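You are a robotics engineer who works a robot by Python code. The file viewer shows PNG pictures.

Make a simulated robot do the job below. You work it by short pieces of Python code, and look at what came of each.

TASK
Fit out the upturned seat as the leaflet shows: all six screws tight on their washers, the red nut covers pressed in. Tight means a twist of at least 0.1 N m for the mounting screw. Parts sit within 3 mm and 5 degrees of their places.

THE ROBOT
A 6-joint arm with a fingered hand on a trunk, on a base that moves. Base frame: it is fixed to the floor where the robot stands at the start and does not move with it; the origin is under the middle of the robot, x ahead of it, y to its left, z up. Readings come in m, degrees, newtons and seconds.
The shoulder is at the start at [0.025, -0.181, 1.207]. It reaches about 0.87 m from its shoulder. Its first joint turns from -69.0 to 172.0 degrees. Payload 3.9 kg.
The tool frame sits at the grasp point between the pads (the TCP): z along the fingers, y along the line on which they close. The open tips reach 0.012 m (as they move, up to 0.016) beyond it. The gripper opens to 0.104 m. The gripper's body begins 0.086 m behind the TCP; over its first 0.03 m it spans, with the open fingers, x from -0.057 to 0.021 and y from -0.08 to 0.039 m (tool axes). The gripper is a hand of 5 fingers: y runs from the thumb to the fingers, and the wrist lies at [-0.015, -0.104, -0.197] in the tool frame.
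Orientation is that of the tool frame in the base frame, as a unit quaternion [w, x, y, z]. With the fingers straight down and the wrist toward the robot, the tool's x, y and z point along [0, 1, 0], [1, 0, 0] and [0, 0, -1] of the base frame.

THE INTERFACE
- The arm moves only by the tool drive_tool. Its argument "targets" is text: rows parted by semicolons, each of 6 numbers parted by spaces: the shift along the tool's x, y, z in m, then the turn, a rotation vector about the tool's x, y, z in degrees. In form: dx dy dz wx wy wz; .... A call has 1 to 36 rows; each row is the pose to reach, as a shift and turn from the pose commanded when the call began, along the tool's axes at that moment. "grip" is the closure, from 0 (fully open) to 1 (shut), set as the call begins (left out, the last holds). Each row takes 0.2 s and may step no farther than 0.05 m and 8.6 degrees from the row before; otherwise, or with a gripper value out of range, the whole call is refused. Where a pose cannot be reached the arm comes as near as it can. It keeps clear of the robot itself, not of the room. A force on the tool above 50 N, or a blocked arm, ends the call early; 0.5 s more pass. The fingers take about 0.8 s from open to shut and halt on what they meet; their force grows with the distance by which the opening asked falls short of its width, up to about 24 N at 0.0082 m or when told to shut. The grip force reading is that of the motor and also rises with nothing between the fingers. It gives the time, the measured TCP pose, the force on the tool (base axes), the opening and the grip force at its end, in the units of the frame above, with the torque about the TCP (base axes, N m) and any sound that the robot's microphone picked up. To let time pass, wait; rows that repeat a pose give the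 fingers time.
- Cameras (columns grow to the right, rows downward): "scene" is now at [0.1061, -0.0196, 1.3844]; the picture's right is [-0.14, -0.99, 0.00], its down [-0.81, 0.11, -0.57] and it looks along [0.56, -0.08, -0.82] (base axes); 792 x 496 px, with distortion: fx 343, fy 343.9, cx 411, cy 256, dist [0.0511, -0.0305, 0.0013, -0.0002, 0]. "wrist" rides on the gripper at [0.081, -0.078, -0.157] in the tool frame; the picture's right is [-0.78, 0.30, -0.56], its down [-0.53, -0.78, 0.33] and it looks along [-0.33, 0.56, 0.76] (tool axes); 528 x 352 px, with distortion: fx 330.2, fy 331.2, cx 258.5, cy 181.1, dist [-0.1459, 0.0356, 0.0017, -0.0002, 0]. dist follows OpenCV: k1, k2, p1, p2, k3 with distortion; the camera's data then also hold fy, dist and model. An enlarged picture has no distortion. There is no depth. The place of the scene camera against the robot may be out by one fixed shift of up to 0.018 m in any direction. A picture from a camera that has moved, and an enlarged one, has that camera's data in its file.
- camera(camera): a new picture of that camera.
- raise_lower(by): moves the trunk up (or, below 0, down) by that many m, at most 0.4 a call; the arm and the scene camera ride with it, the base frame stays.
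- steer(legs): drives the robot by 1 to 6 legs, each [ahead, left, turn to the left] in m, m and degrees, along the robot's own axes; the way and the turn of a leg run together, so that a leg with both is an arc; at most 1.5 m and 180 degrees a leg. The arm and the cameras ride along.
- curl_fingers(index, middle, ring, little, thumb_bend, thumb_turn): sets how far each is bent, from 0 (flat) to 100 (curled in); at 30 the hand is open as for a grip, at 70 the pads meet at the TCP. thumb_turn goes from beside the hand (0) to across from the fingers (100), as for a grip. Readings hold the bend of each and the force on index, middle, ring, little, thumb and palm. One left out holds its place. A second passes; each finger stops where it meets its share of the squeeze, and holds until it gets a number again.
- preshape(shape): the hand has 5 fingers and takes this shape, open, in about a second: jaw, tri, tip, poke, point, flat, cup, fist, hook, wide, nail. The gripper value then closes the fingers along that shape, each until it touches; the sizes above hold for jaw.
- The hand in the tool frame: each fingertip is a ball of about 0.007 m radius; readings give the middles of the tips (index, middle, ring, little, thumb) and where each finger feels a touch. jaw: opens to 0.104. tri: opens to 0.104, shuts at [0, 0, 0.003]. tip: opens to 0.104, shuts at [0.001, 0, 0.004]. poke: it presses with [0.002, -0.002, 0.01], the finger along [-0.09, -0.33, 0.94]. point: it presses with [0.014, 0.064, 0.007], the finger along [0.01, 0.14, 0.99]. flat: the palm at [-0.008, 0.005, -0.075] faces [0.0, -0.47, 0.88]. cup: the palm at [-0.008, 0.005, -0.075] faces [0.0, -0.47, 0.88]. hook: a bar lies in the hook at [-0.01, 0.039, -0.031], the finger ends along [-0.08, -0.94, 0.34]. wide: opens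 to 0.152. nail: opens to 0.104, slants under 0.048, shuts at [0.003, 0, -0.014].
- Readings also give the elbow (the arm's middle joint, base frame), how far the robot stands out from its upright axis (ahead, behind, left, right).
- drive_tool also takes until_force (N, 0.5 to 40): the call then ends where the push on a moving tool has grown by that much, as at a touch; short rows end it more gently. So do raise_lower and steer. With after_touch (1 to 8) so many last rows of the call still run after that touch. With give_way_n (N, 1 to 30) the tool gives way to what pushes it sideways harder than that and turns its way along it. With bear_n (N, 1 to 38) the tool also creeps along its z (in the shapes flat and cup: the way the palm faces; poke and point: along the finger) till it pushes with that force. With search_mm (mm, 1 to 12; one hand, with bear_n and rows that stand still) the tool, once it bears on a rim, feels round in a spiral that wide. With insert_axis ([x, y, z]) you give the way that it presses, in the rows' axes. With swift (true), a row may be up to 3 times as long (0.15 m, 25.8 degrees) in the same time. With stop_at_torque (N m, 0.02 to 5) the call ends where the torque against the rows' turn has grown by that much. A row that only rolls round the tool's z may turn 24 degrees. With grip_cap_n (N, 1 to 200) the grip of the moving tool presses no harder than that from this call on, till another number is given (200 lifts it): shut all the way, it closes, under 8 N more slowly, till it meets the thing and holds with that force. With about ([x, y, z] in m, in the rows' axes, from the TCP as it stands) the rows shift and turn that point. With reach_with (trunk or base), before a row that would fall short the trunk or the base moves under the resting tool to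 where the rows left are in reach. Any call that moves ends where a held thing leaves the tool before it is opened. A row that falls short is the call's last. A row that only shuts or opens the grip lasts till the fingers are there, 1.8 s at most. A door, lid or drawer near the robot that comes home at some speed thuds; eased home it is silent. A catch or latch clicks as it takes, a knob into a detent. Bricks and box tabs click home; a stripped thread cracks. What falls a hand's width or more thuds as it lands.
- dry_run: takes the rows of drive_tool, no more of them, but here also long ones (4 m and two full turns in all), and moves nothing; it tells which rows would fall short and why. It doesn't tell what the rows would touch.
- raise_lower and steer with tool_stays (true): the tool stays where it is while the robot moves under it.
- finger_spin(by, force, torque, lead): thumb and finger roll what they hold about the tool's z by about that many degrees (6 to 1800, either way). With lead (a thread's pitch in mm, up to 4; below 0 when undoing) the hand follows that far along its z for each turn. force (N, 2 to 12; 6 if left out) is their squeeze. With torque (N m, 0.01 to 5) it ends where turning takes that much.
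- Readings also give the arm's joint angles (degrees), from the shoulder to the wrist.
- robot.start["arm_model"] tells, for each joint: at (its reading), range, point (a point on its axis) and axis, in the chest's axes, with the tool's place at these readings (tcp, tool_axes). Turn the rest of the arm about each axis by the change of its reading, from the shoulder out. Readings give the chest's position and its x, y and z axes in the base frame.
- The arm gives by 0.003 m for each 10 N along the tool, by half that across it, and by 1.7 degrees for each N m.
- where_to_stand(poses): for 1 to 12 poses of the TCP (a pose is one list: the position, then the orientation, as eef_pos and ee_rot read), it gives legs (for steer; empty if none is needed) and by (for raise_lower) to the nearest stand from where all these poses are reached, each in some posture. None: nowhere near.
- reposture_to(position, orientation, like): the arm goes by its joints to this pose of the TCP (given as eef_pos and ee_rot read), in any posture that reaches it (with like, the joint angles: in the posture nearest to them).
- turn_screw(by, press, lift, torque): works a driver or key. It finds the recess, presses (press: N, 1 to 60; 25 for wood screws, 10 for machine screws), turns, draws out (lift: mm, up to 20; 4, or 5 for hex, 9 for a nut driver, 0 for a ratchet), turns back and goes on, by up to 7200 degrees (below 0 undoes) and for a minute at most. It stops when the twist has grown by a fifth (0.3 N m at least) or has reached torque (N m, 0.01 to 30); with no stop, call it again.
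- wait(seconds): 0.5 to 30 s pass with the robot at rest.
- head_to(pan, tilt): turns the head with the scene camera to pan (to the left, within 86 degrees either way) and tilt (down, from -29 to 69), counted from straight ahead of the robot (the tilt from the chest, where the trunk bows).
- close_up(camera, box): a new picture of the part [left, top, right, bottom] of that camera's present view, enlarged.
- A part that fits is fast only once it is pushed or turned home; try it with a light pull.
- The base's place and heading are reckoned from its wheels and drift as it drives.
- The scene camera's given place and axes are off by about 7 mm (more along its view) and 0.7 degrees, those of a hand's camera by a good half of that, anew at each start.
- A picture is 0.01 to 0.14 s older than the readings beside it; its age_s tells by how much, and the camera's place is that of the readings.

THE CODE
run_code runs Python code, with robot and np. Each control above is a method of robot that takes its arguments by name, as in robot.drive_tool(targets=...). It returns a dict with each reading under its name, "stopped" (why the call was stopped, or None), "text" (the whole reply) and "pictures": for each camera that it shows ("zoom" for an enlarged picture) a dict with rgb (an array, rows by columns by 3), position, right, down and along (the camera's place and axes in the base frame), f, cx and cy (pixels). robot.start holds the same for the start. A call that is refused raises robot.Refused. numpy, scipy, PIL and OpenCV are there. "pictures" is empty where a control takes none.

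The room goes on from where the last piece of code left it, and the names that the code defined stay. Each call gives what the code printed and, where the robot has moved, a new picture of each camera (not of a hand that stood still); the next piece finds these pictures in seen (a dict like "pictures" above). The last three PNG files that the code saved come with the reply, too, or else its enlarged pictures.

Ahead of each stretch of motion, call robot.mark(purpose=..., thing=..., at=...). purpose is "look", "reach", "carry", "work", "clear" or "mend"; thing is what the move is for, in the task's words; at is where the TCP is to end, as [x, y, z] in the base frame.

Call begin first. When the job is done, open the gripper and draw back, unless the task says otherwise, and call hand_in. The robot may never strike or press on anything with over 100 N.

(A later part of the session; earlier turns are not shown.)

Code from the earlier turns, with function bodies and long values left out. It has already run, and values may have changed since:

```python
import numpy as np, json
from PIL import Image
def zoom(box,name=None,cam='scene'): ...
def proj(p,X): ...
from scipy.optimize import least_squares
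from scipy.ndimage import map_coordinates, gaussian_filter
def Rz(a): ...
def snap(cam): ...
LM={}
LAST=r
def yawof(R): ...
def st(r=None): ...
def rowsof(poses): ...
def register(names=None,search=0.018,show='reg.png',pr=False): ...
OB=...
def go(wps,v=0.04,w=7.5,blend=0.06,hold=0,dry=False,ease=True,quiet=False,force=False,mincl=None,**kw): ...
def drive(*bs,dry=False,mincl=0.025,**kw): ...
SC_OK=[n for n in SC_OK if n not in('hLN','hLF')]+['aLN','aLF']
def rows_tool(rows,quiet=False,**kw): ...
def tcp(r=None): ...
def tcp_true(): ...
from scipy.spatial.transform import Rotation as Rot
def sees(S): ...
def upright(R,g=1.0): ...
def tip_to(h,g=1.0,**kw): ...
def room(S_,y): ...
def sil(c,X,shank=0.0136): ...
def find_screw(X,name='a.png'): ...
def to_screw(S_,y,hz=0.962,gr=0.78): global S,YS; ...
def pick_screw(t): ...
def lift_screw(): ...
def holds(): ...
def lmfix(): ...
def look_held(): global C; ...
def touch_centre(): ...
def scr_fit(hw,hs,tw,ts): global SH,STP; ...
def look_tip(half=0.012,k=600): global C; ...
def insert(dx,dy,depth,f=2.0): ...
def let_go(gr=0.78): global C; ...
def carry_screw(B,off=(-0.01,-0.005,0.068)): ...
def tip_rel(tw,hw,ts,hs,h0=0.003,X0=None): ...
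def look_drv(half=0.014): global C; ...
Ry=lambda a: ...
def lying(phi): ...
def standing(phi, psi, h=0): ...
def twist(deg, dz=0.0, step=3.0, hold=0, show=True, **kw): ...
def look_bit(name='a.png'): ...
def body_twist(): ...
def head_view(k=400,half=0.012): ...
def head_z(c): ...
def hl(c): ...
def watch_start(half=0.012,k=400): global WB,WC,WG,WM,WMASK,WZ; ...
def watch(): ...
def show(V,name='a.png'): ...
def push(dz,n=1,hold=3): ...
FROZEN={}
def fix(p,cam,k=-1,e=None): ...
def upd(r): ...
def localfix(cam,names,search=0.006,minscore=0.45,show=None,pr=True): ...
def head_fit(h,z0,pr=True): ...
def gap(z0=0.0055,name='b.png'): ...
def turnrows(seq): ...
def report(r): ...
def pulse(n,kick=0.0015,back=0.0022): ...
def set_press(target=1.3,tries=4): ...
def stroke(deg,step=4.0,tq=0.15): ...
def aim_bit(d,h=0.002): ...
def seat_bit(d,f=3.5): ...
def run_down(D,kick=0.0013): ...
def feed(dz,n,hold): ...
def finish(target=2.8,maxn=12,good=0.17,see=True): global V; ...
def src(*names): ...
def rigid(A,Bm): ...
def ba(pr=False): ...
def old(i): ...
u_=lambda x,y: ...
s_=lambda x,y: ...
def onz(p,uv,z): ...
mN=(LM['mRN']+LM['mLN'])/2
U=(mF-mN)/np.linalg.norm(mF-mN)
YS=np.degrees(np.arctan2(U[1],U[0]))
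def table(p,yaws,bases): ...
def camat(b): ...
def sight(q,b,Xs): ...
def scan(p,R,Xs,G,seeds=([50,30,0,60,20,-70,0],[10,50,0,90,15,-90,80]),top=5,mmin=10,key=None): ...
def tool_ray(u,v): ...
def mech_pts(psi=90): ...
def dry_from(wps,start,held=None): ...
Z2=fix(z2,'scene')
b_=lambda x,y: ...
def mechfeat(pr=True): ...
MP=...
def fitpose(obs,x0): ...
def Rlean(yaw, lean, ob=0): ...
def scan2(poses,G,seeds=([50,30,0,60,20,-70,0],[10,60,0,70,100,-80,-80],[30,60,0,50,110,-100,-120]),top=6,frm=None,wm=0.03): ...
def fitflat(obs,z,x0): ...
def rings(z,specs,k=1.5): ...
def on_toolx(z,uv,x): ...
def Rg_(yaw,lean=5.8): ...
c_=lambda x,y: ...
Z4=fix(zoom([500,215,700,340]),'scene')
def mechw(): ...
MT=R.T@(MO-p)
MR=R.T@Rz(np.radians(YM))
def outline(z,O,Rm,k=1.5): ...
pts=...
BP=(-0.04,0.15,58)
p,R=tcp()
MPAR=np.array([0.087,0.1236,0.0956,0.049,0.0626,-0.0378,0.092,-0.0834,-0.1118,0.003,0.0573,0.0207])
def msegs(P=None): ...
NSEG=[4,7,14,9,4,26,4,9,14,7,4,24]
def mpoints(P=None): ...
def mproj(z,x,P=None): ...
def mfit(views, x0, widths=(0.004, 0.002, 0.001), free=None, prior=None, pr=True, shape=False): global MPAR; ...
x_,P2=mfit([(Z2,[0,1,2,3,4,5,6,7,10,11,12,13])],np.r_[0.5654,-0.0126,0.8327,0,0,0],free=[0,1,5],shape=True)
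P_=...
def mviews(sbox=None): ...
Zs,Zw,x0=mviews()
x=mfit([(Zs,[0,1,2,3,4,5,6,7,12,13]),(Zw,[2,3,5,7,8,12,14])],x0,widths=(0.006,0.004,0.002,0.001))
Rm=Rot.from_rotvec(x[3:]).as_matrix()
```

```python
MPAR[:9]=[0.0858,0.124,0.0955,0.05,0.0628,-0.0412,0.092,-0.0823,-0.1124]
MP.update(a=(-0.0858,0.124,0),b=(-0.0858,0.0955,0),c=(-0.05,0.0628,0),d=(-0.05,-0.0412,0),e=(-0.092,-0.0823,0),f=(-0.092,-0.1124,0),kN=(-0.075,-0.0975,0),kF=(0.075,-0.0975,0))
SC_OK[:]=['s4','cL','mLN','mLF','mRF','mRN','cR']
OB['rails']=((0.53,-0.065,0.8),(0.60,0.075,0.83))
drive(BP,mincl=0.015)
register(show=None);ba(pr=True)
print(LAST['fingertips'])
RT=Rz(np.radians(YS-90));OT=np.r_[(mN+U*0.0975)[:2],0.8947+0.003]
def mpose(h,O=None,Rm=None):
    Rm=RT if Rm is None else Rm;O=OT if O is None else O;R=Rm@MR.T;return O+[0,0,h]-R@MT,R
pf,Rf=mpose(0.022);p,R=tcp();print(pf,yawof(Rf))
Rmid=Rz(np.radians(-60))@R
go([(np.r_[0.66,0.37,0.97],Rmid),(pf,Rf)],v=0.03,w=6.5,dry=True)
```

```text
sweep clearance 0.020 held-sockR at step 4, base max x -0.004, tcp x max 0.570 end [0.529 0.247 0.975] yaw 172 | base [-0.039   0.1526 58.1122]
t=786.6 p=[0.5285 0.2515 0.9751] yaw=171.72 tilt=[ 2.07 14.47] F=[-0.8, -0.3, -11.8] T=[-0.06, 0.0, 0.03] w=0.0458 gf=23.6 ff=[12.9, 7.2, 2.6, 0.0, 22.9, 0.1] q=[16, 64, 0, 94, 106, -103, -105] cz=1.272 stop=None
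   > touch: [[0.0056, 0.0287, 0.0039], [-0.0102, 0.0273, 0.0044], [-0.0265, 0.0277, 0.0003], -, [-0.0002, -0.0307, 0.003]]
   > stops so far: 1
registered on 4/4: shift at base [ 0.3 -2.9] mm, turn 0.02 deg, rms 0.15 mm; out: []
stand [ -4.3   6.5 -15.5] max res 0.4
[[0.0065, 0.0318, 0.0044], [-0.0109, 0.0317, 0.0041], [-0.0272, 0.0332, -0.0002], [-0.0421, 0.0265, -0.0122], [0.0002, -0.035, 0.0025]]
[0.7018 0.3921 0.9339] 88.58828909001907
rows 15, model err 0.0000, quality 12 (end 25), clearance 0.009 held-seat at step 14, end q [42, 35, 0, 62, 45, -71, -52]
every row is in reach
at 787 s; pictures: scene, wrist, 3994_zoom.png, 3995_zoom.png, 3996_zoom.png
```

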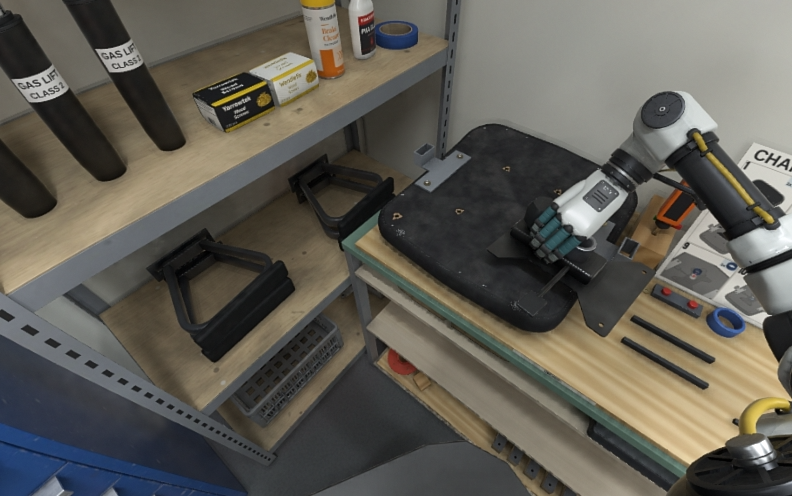

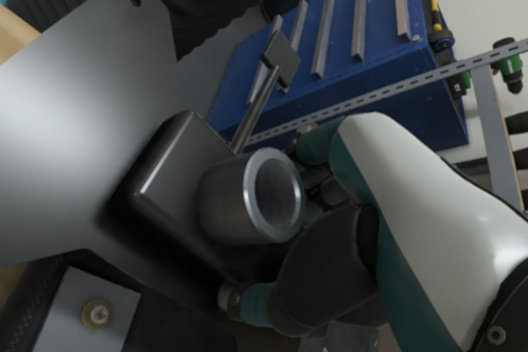

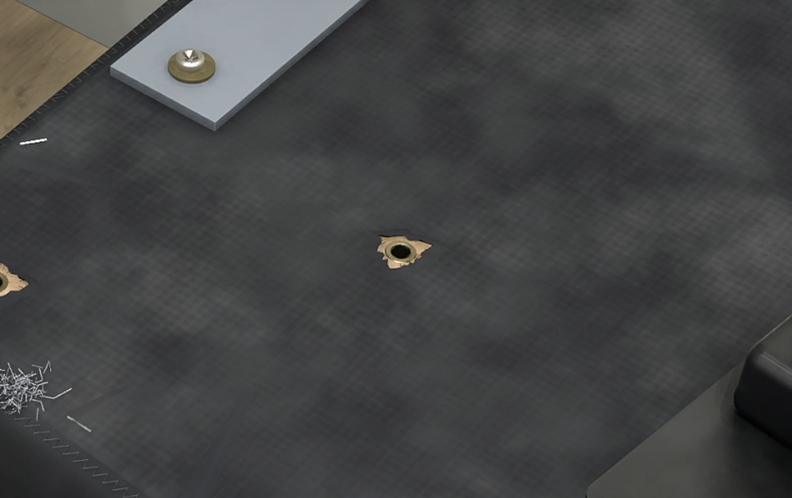

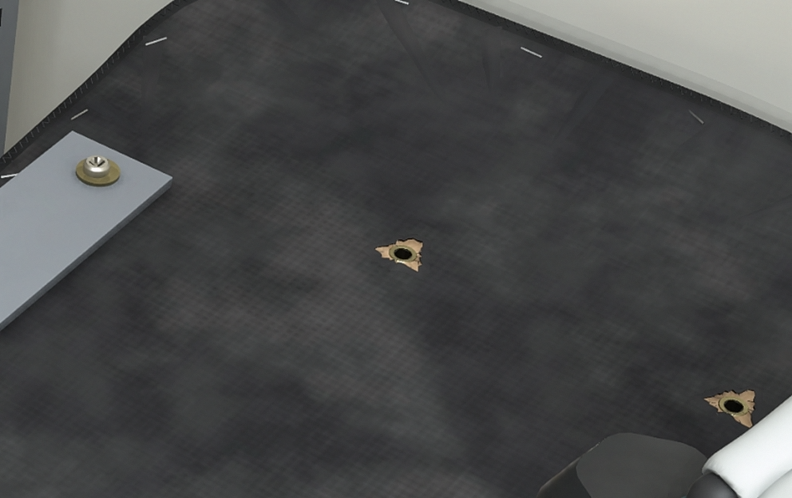

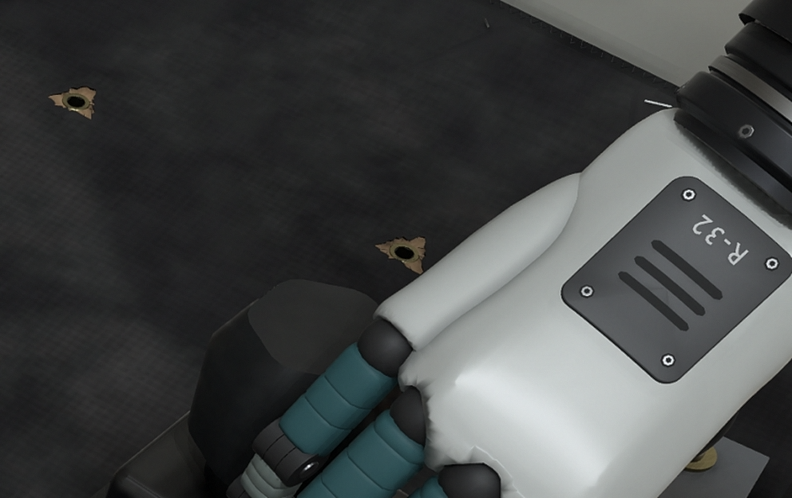

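```python
pf,Rf=mpose(0.025)
robot.mark(purpose='carry',thing='mechanism onto the seat',at=mpose(0)[0].tolist())
go([(np.r_[0.66,0.37,0.97],Rmid),(pf,Rf)],v=0.03,w=6.0,mincl=0.008)
localfix('scene',['cR','cL','mRN','mLN','mLF','mRF'],0.003,0.6);localfix('wrist',['mLN','mRN','cL','cR'],0.007,0.55)
Zs,Zw,x0=mviews()
Rm=Rot.from_rotvec(x0[3:]).as_matrix()
Image.fromarray(outline(Zs,x0[:3],Rm,2)).save('b.png');Image.fromarray(outline(Zw,x0[:3],Rm,2)).save('c.png')
```

```text
t=790.9 p=[0.7001 0.3907 0.9386] yaw=88.61 tilt=[14.56  0.07] F=[0.4, 0.7, -11.0] T=[-0.03, 0.0, 0.03] w=0.0460 gf=24.9 ff=[12.5, 7.1, 3.3, 0.0, 23.1, 0.0] q=[40, 36, 0, 66, 46, -72, -50] cz=1.273 stop=None
   > touch: [[0.0059, 0.0272, 0.0042], [-0.0111, 0.0282, 0.0042], [-0.0266, 0.0275, -0.0001], -, [0.0011, -0.03, 0.0033]]
   > joints allow a turn about the tool's z of: [150.0, -30.0]
   > stops so far: 1
localfix scene ['cR', 'mLN'] e/sig [ 0.1  0.1  0.5  0.1  0.3 -0.1] max res 0.2
localfix: nothing seen
at 791 s; pictures: scene, wrist, b.png, c.png
```

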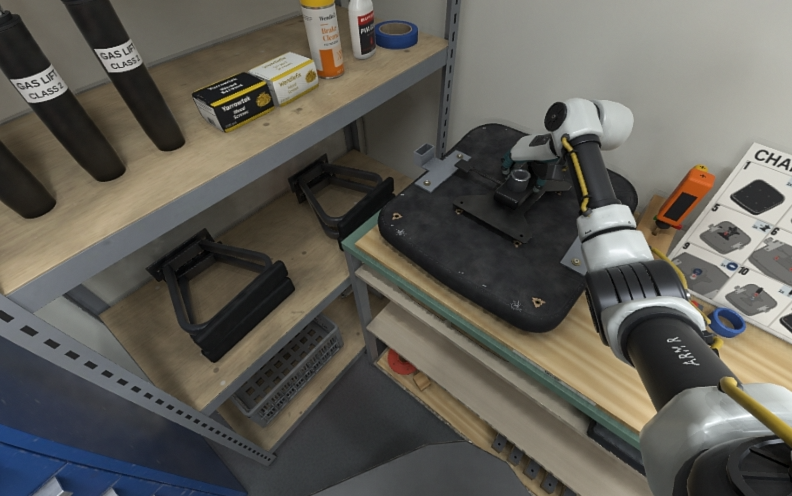

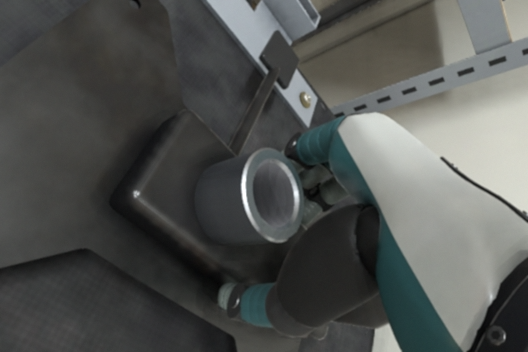

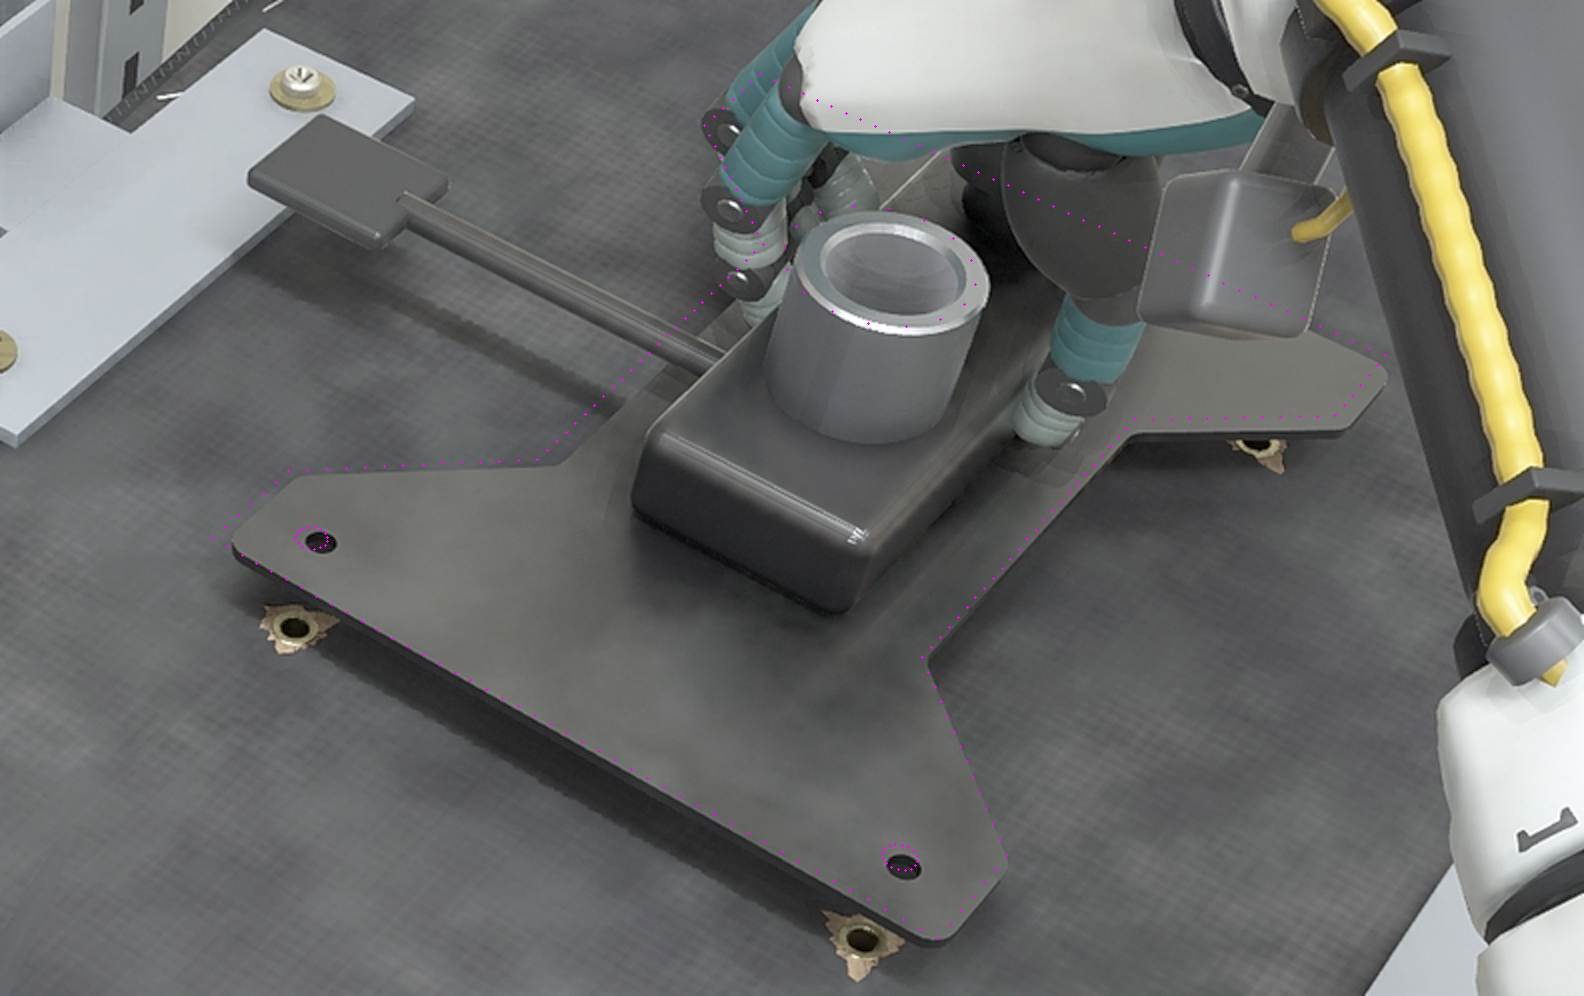

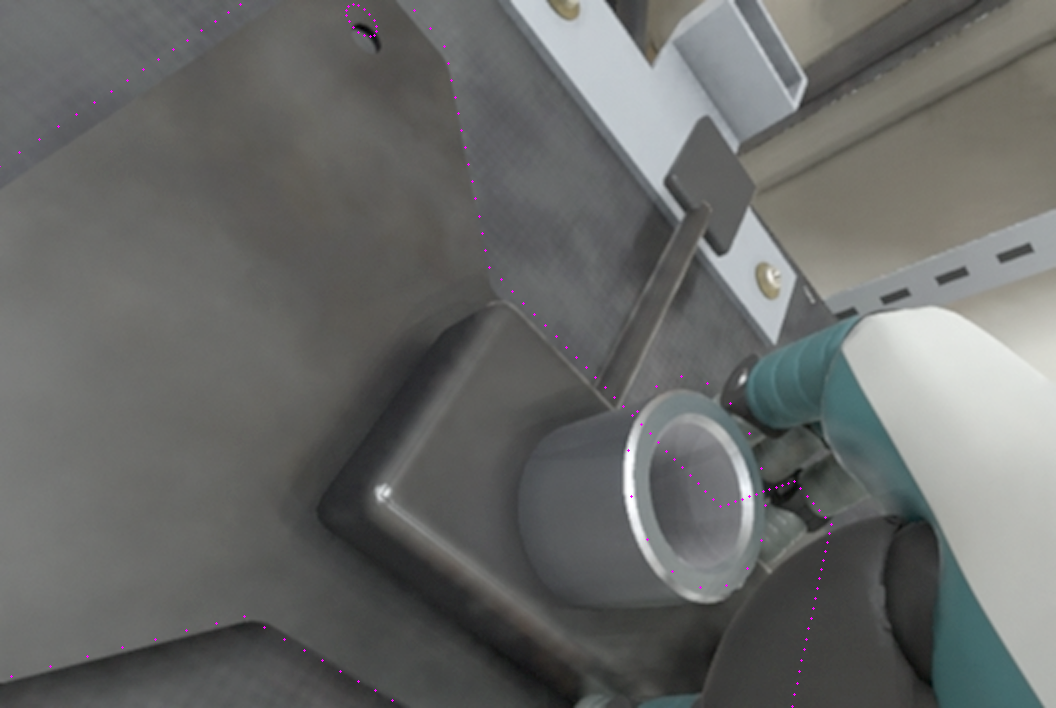

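```python
localfix('scene',['cR','cL','mRN','mLN'],0.003,0.45)
localfix('wrist',['vLF','vLN'],0.007,0.25,show='m.png')
Zs,Zw,x0=mviews()
xs=mfit([(Zs,[0,1,2,3,4,5,6,7,8,9,10,12,13,14])],x0,widths=(0.005,0.003,0.0015,0.001))
xw=mfit([(Zw,[2,3,5,7,8,12,14])],xs,widths=(0.006,0.004,0.003,0.0015,0.001))
x=mfit([(Zs,[2,3,4,5,6,7,8,9,10,12,13,14]),(Zw,[2,3,5,7,8,12,14])],xs,widths=(0.003,0.002,0.001))
print('predicted',x0[:3].round(4),np.degrees(x0[3:]).round(2),'target',OT,YS-90)
def tilt(x): Rm=Rot.from_rotvec(x[3:]).as_matrix();return 'off mm',((x[:3]-OT)*1000).round(2),np.degrees(Rot.from_matrix(Rm@RT.T).as_rotvec()).round(2)
for v in(x0,xs,xw,x): print(tilt(v))
Rm=Rot.from_rotvec(x[3:]).as_matrix()
Image.fromarray(outline(Zs,x[:3],Rm,2)).save('b.png');Image.fromarray(outline(Zw,x[:3],Rm,2)).save('c.png')
```

```text
localfix scene ['cR', 'cL', 'mRN', 'mLN'] e/sig [ 0.1  0.1  0.5 -0.1  0.2  0. ] max res 0.5
localfix: nothing seen
fit [0.6645 0.3898 0.9223] rot [  0.34   0.58 -92.37] [(106, 129)]
fit [0.6658 0.3919 0.9226] rot [ -3.41  -0.65 -92.49] [(35, 69)]
fit [0.6652 0.39   0.9219] rot [  0.49   0.44 -92.43] [(99, 120), (20, 69)]
predicted [0.6633 0.3923 0.9246] [  0.21   0.48 -91.72] target [0.665  0.3936 0.8977] -91.7357228647053
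('off mm', array([-1.69, -1.29, 26.86]), array([0.44, 0.16, 0.02]))
('off mm', array([-0.54, -3.78, 24.58]), array([ 0.59,  0.14, -0.64]))
('off mm', array([ 0.73, -1.73, 24.92]), array([-2.54,  1.79, -0.77]))
('off mm', array([ 0.12, -3.67, 24.23]), array([ 0.59, -0.04, -0.69]))
at 791 s; pictures: m.png, b.png, c.png
```

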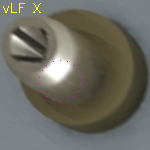

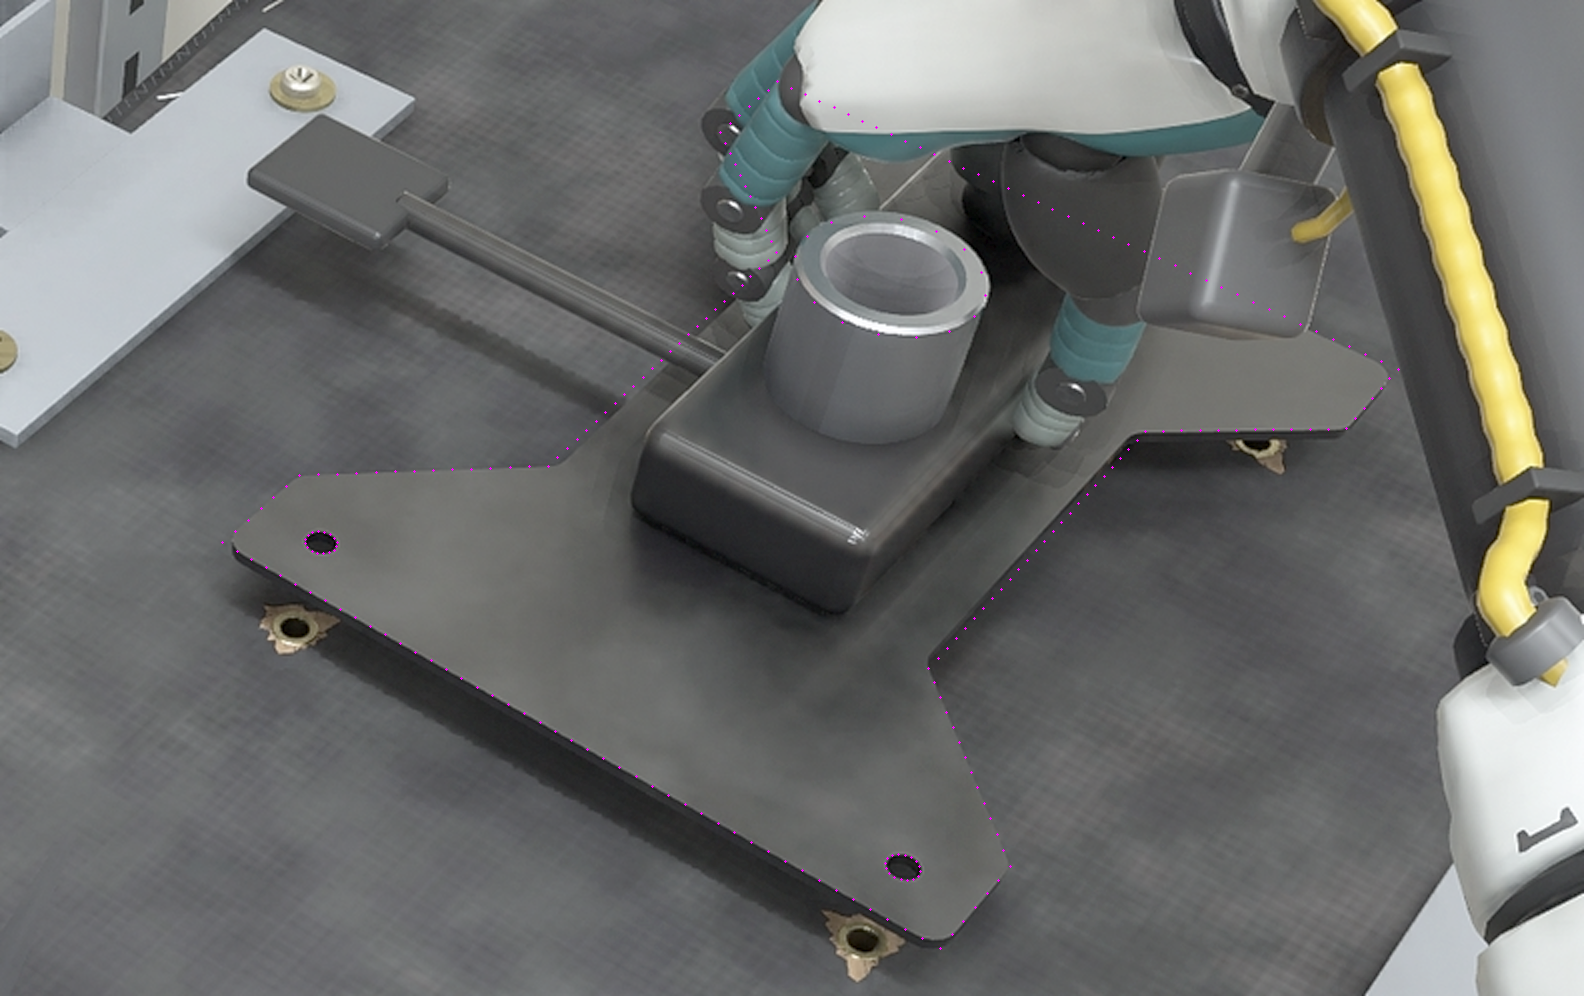

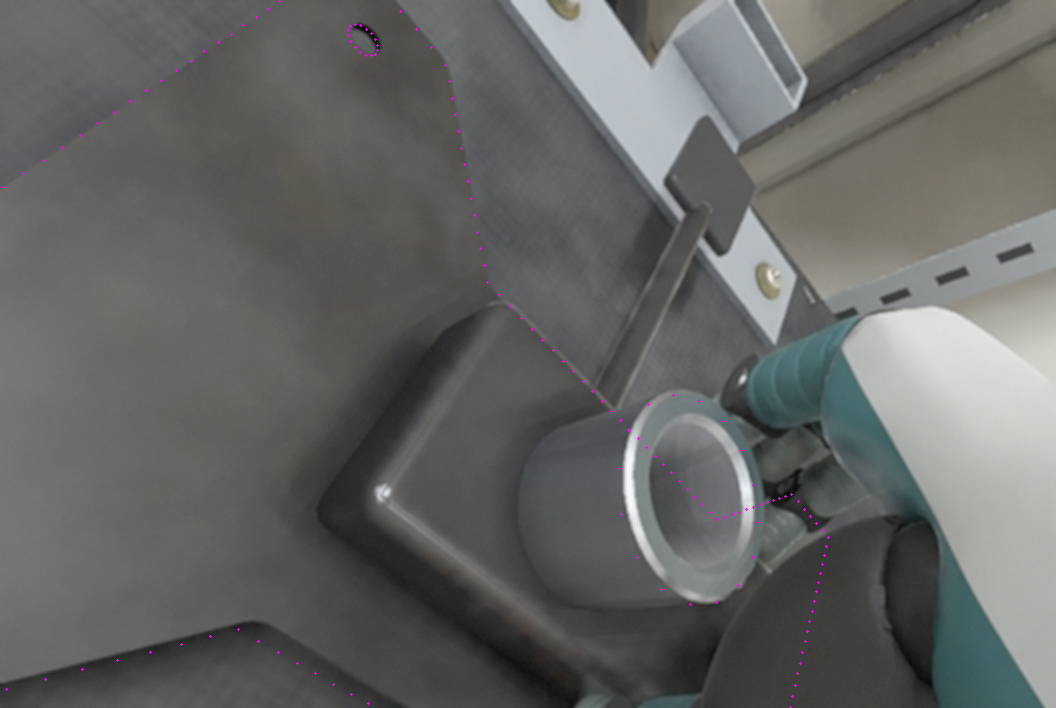

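```python
def mmove(x,h,n=3,extra=(),**kw):
    Rm=Rot.from_rotvec(x[3:]).as_matrix();w=Rot.from_matrix(RT@Rm.T).as_rotvec();p,R=tcp();rows=[]
    for f in (np.arange(1,n+1)/n)**0.8:
        Rr=Rot.from_rotvec(w*f).as_matrix();rows.append((x[:3]+(OT+[0,0,h]-x[:3])*f+Rr@(p-x[:3]),Rr@R))
    rows+=[(rows[-1][0]+[0,0,e],rows[-1][1]) for e in extra]
    r=upd(robot.drive_tool(targets=rowsof(rows),**kw));st(r);return r
def mlook(name='b.png',widths=(0.004,0.002,0.001),x0=None,flat=False):
    global MT,MR
    localfix('scene',['cR','cL','mRN','mLN'] if not flat else ['cR','cL'],0.002,0.55,pr=False)
    Zs,Zw,xp=mviews();x0=xp if x0 is None else x0
    x=mfit([(Zs,[2,3,4,5,6,7,9,10,12,13,14])],x0,widths=widths,prior=(x0,np.array([0.002]*3+[0.02]*3)))
    print('pred',tilt(xp));print('seen',tilt(x));Rm=Rot.from_rotvec(x[3:]).as_matrix()
    for n,q,t_ in(('kN',MP['kN'],'mLN'),('kF',MP['kF'],'mRN'),('pegL',(-0.07,0.1105,0),'mLF'),('pegR',(0.07,0.1105,0),'mRF')): print('  ',n,((x[:3]+Rm@np.array(q)-LM[t_]-[0,0,0.003])*1000).round(2),end='')
    print();Image.fromarray(outline(Zs,x[:3],Rm,2)).save(name);p,R=tcp_true();MT=R.T@(x[:3]-p);MR=R.T@Rm;return x
x=(xs+x)/2;p,R=tcp_true();MT=R.T@(x[:3]-p);MR=R.T@Rot.from_rotvec(x[3:]).as_matrix()
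mmove(x,0.013,until_force=3)
x=mlook()
```

```text
t=791.9 p=[0.7004 0.3946 0.927 ] yaw=89.07 tilt=[14.57 -0.8 ] F=[-0.2, -0.6, -10.2] T=[-0.01, 0.01, -0.02] w=0.0460 gf=23.9 ff=[12.6, 7.2, 3.3, 0.1, 23.1, 0.1] q=[41, 34, 0, 63, 44, -72, -52] cz=1.273 stop=None
   > touch: [[0.0061, 0.0275, 0.0048], [-0.0108, 0.0286, 0.0044], [-0.0264, 0.0266, -0.0007], -, [0.0, -0.0294, 0.0027]]
   > joints allow a turn about the tool's z of: [140.0, -20.0]
   > stops so far: 1
fit [0.6644 0.3924 0.9108] rot [ -0.42  -0.45 -91.95] [(101, 119)]
pred ('off mm', array([ 0.1 , -0.39, 12.8 ]), array([-0.43,  0.04, -0.21]))
seen ('off mm', array([-0.67, -1.22, 13.07]), array([-0.55, -0.01, -0.22]))
   kN [-0.39 -0.86 12.23]   kF [-0.93 -0.84 13.67]   pegL [-0.52 -1.67 12.38]   pegR [-0.98 -1.62 13.72]
at 792 s; pictures: scene, wrist, b.png
```

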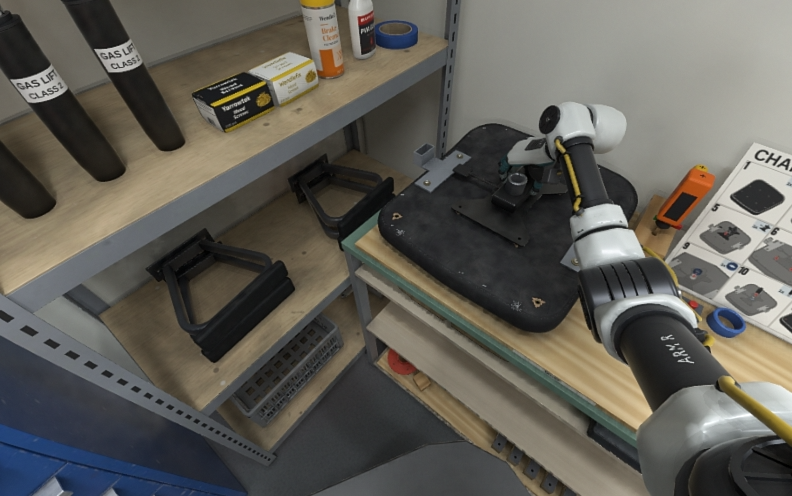

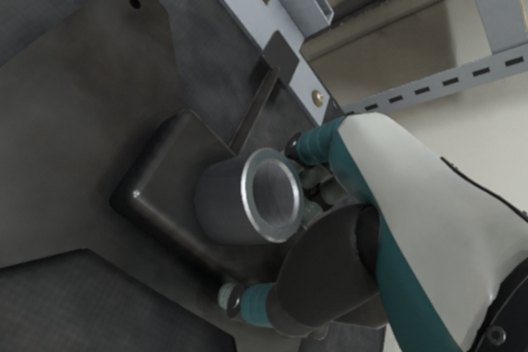

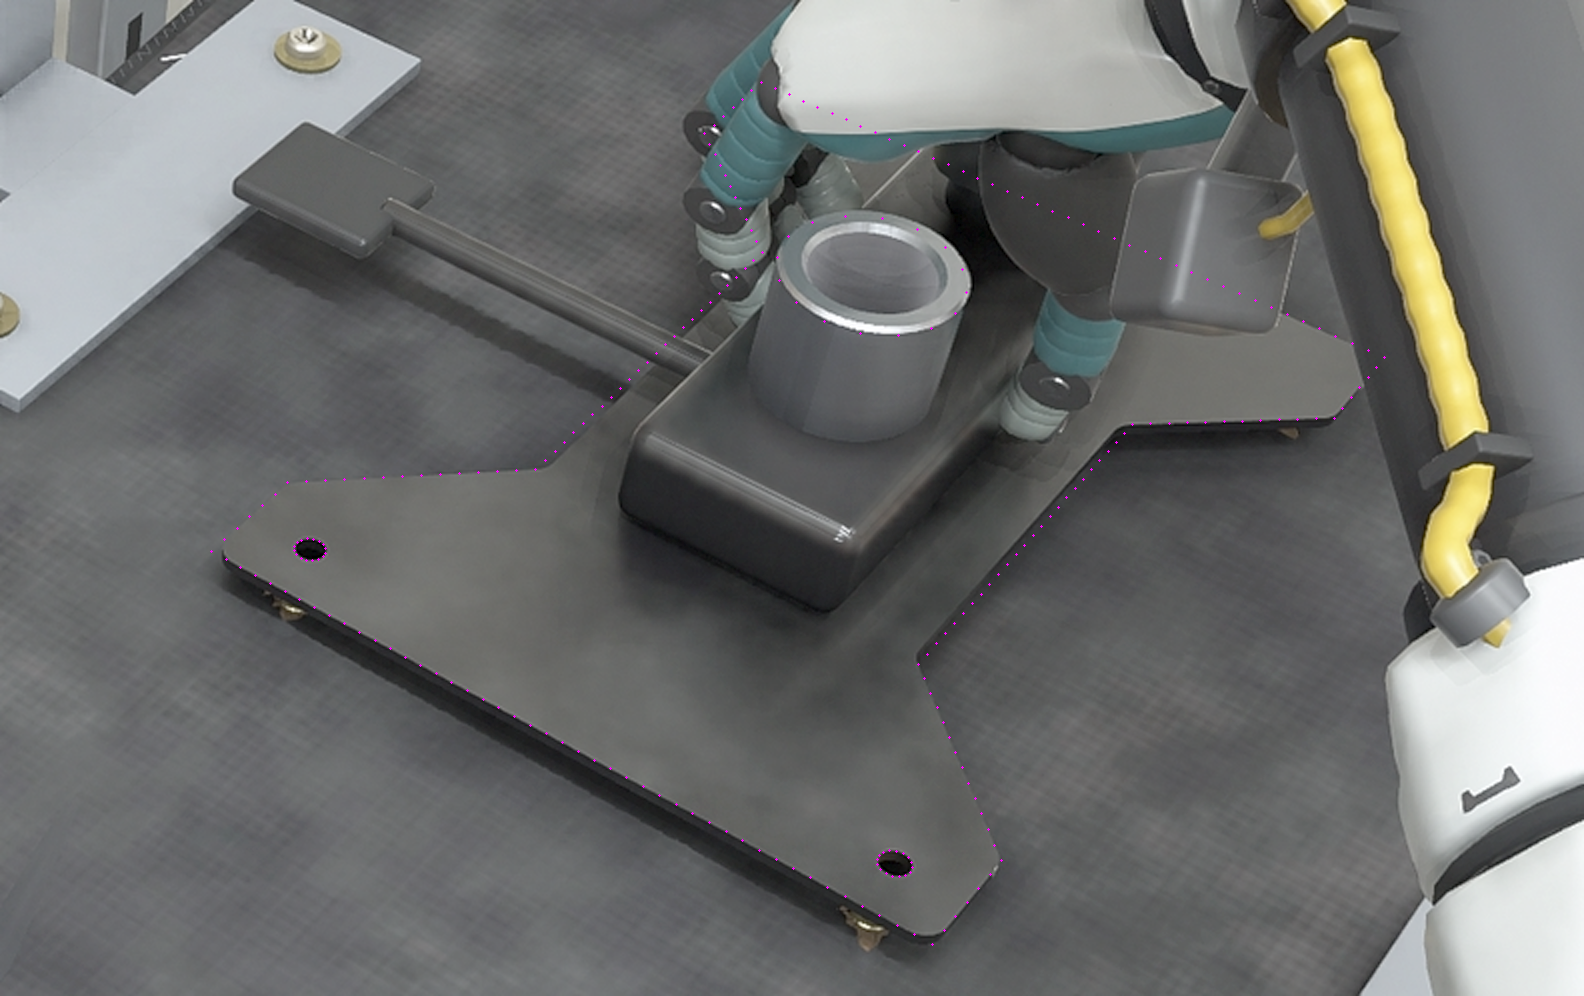

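```python
mmove(x,0.0115,n=2,extra=[-0.0015,-0.003,-0.005,-0.007,-0.009,-0.0105,-0.012],until_force=4)
x=mlook()
```

```text
t=793.9 p=[0.7002 0.3964 0.9212] yaw=89.65 tilt=[14.51 -0.3 ] F=[-2.8, -0.8, -10.4] T=[-0.07, -0.01, -0.01] w=0.0460 gf=23.6 ff=[12.4, 7.2, 3.3, 0.0, 23.6, 0.0] q=[42, 34, 0, 62, 45, -71, -53] cz=1.273 stop=stopped in row 7: the force on the tool changed by as much as was asked; the commanded pose now lies on the row's line, as far along as the tool got
   > touch: [[0.0064, 0.0279, 0.0049], [-0.0106, 0.0272, 0.004], [-0.0268, 0.0269, 0.0001], -, [0.0001, -0.0297, 0.0031]]
   > joints allow a turn about the tool's z of: [140.0, -20.0]
   > stops so far: 1
   > stopped in row 7: the force on the tool changed by as much as was asked; the commanded pose now lies on the row's line, as far along as the tool got
fit [0.663  0.3926 0.9053] rot [  1.05  -2.66 -92.68] [(80, 121)]
pred ('off mm', array([-0.89,  0.27,  7.35]), array([-0.18,  0.05,  0.36]))
seen ('off mm', array([-2.  , -1.05,  7.55]), array([-1.05, -2.33, -0.96]))
   kN [-0.59  0.49  2.19]   kF [-3.12  0.61  4.7 ]   pegL [-1.06 -2.94 10.87]   pegR [-3.39 -2.79 13.21]
at 794 s; pictures: scene, wrist, b.png
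```

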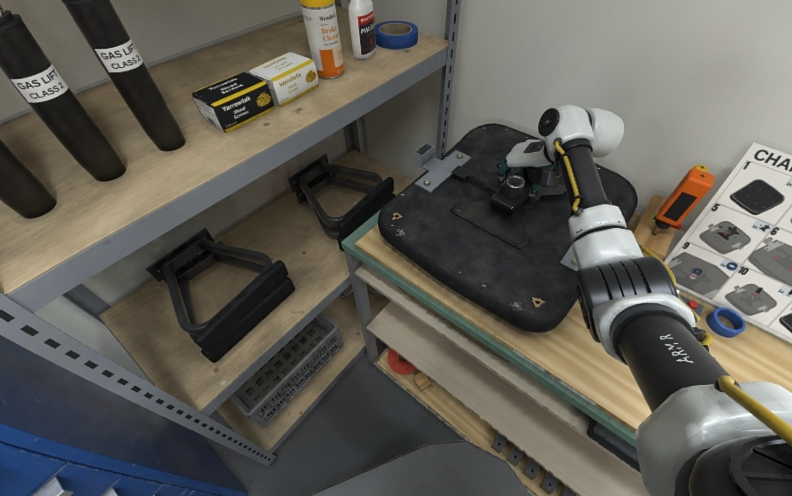

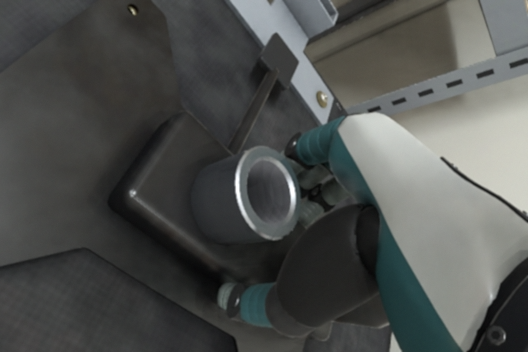

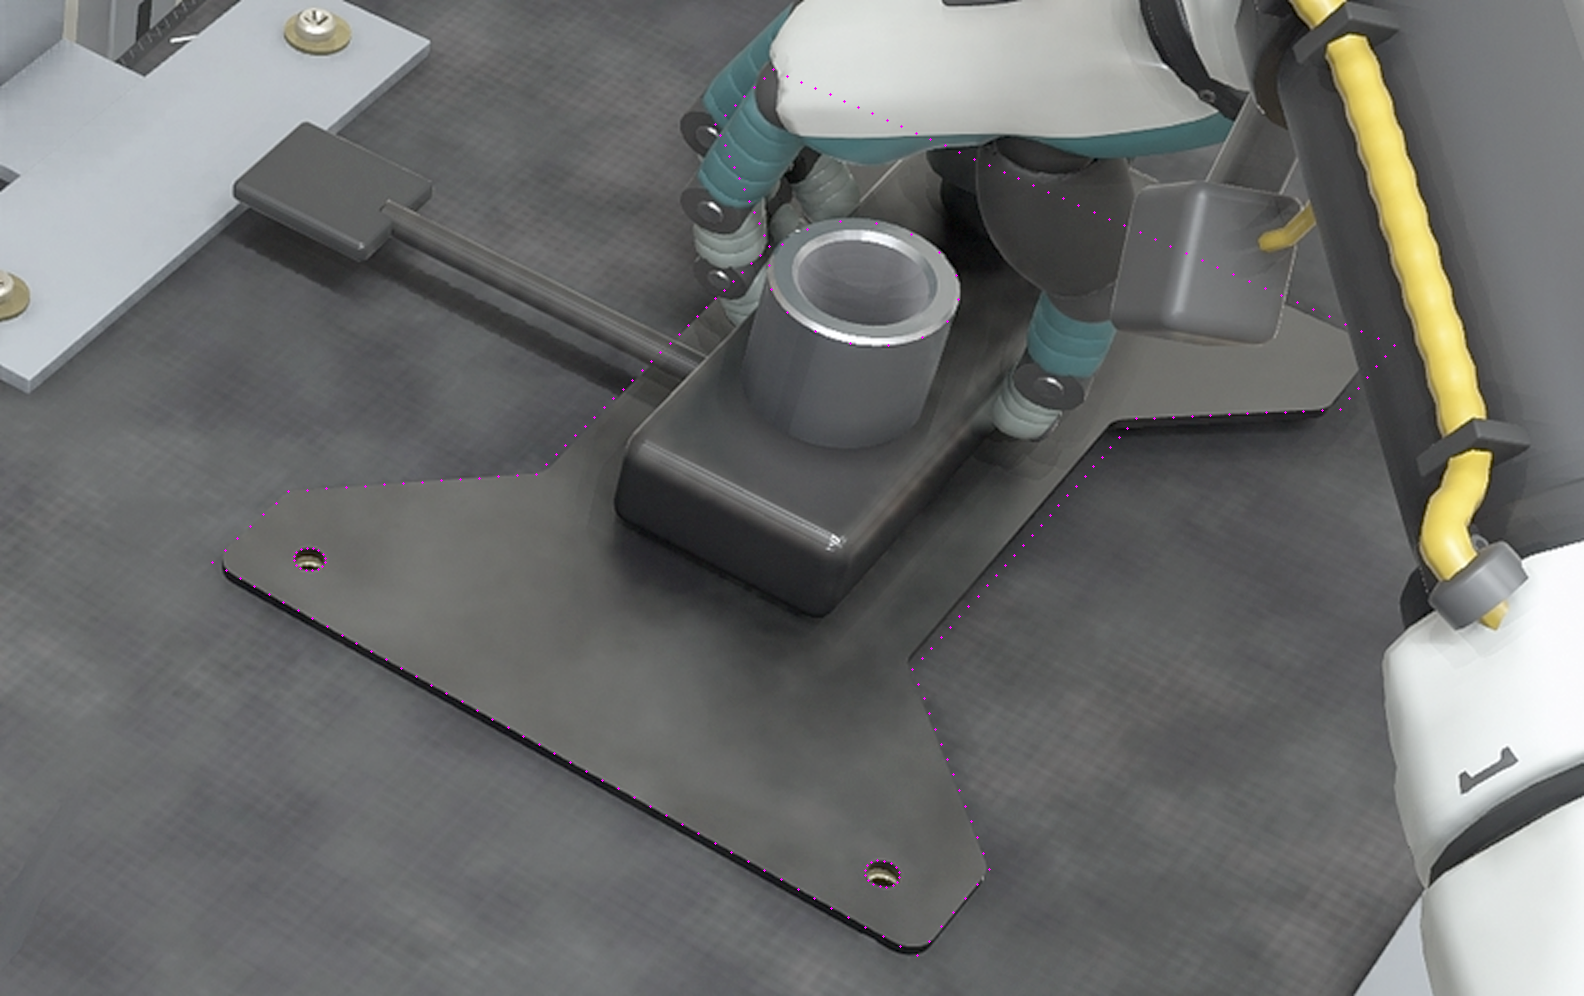

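```python
Zs,Zw,xp=mviews()
x1=np.r_[OT+[-0.001,0.0,0.007],(Rot.from_rotvec(np.radians([-0.3,-2.0,0.2]))*Rot.from_matrix(RT)).as_rotvec()]
x=mlook(x0=x1,widths=(0.003,0.002,0.0015,0.001))
Rm=Rot.from_rotvec(x[3:]).as_matrix();Image.fromarray(outline(Zw,x[:3],Rm,2)).save('c.png');print(LAST['text'][-600:])
```

```text
fit [0.6652 0.3945 0.9027] rot [  1.62  -1.9  -91.89] [(84, 112)]
pred ('off mm', array([-2.  , -1.05,  7.55]), array([-1.05, -2.33, -0.96]))
seen ('off mm', array([0.21, 0.9 , 4.96]), array([-0.21, -2.23, -0.17]))
   kN [0.5  1.18 0.9 ]   kF [0.08 1.19 1.27]   pegL [0.22 0.56 9.03]   pegR [-0.13  0.6   9.38]
ngles: [41.5, 33.8, 0.0, 61.7, 44.8, -70.8, -53.1]
elbow: [0.3876, 0.1436, 1.0807]
joints allow a turn about the tool's z of: [140.0, -20.0]
trunk travel left (down, up): [-0.376, 0.081]
robot x, y, heading: [-0.0344, 0.1433, 59.0]
stands out: [0.666, 0.314, 0.284, 0.57]
chest position: [-0.0411, 0.1225, 1.273]
chest axes: [[0.5137, 0.8577, -0.0213], [-0.8579, 0.5139, 0.0045], [0.0148, 0.0159, 0.9998]]
head pan, tilt: [-19.9, 50.0]
stops so far: 1
stopped in row 7: the force on the tool changed by as much as was asked; the commanded pose now lies on the row's line, as far along as the tool got
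at 794 s; pictures: b.png, c.png
```

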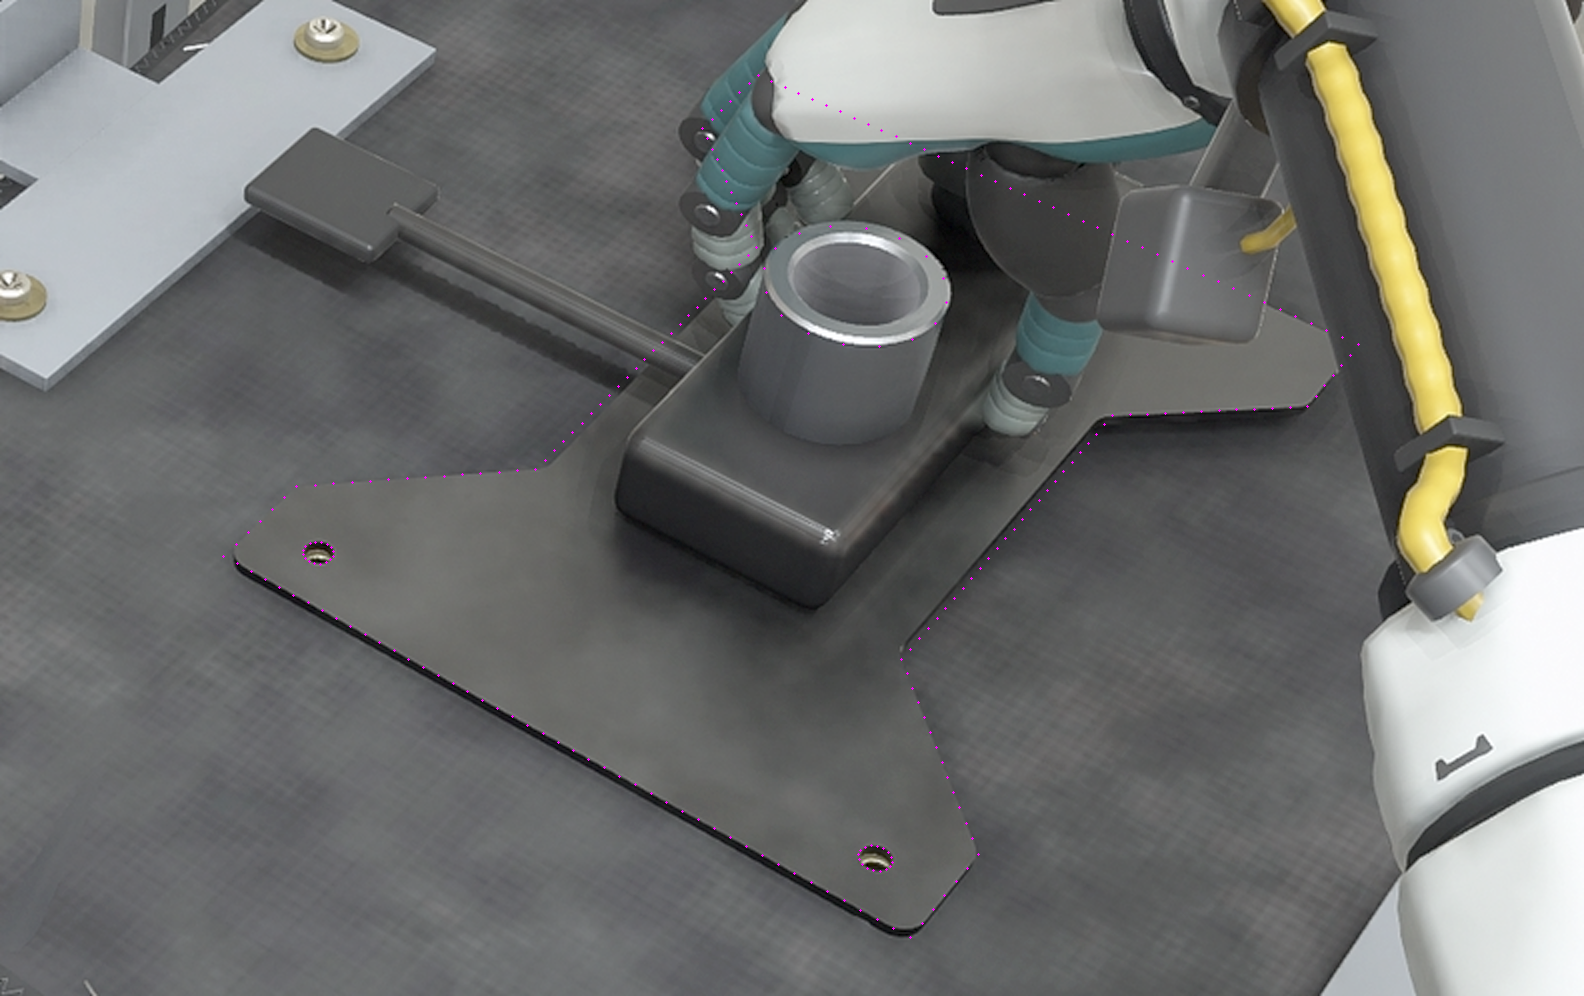

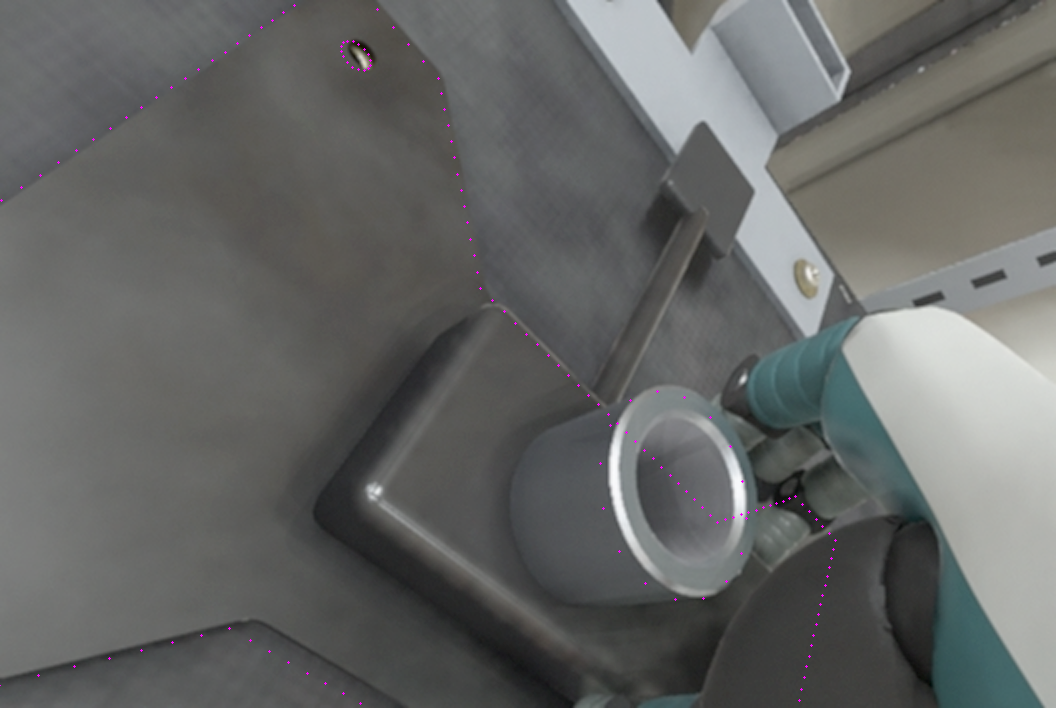

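```python
MPAR[3]=0.049;MPAR[4]=0.0621;MPAR[5]=-0.0402
x=mlook(x0=x,widths=(0.002,0.0015,0.001))
p,R=tcp()
r=rows_tool([R.T@np.array(v) for v in([-0.0005,-0.0006,0],[-0.001,-0.0012,-0.0003],[-0.001,-0.0012,-0.0012],[-0.001,-0.0012,-0.002],[-0.001,-0.0012,-0.002],[-0.001,-0.0012,-0.002])])
x=mlook(x0=x+[-0.001,-0.001,-0.001,0,0,0],widths=(0.003,0.002,0.0015,0.001))
```

```text
fit [0.6646 0.3938 0.9034] rot [  1.38  -2.16 -92.2 ] [(90, 120)]
pred ('off mm', array([0.21, 0.9 , 4.96]), array([-0.21, -2.23, -0.17]))
seen ('off mm', array([-0.46,  0.21,  5.75]), array([-0.53, -2.23, -0.47]))
   kN [0.25 0.97 1.25]   kF [-0.97  1.02  2.44]   pegL [-0.09 -0.72  9.46]   pegR [-1.2  -0.65 10.57]
t=795.3 p=[0.6991 0.3947 0.9193] yaw=89.62 tilt=[14.5  -0.07] F=[0.3, 0.7, -11.8] T=[-0.03, 0.03, 0.01] w=0.0460 gf=24.1 ff=[12.6, 7.3, 3.6, 0.0, 23.3, 0.0] q=[41, 34, 0, 62, 45, -71, -53] cz=1.272 stop=None
   > mean force: [-0.11, -0.23, -11.37]
   > touch: [[0.0057, 0.0277, 0.0044], [-0.0109, 0.0276, 0.0044], [-0.0279, 0.0267, -0.0003], -, [0.0012, -0.0299, 0.0022]]
   > joints allow a turn about the tool's z of: [140.0, -20.0]
   > stops so far: 1
fit [0.6638 0.3924 0.9019] rot [  0.39  -0.81 -92.25] [(93, 125)]
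pred ('off mm', array([-1.5 , -1.39,  3.84]), array([-0.29, -2.22, -0.51]))
seen ('off mm', array([-1.22, -1.24,  4.25]), array([-0.27, -0.76, -0.51]))
   kN [-0.53 -0.4   2.55]   kF [-1.84 -0.35  3.19]   pegL [-0.74 -2.27  5.35]   pegR [-1.93 -2.19  5.95]
at 795 s; pictures: scene, wrist, b.png
```

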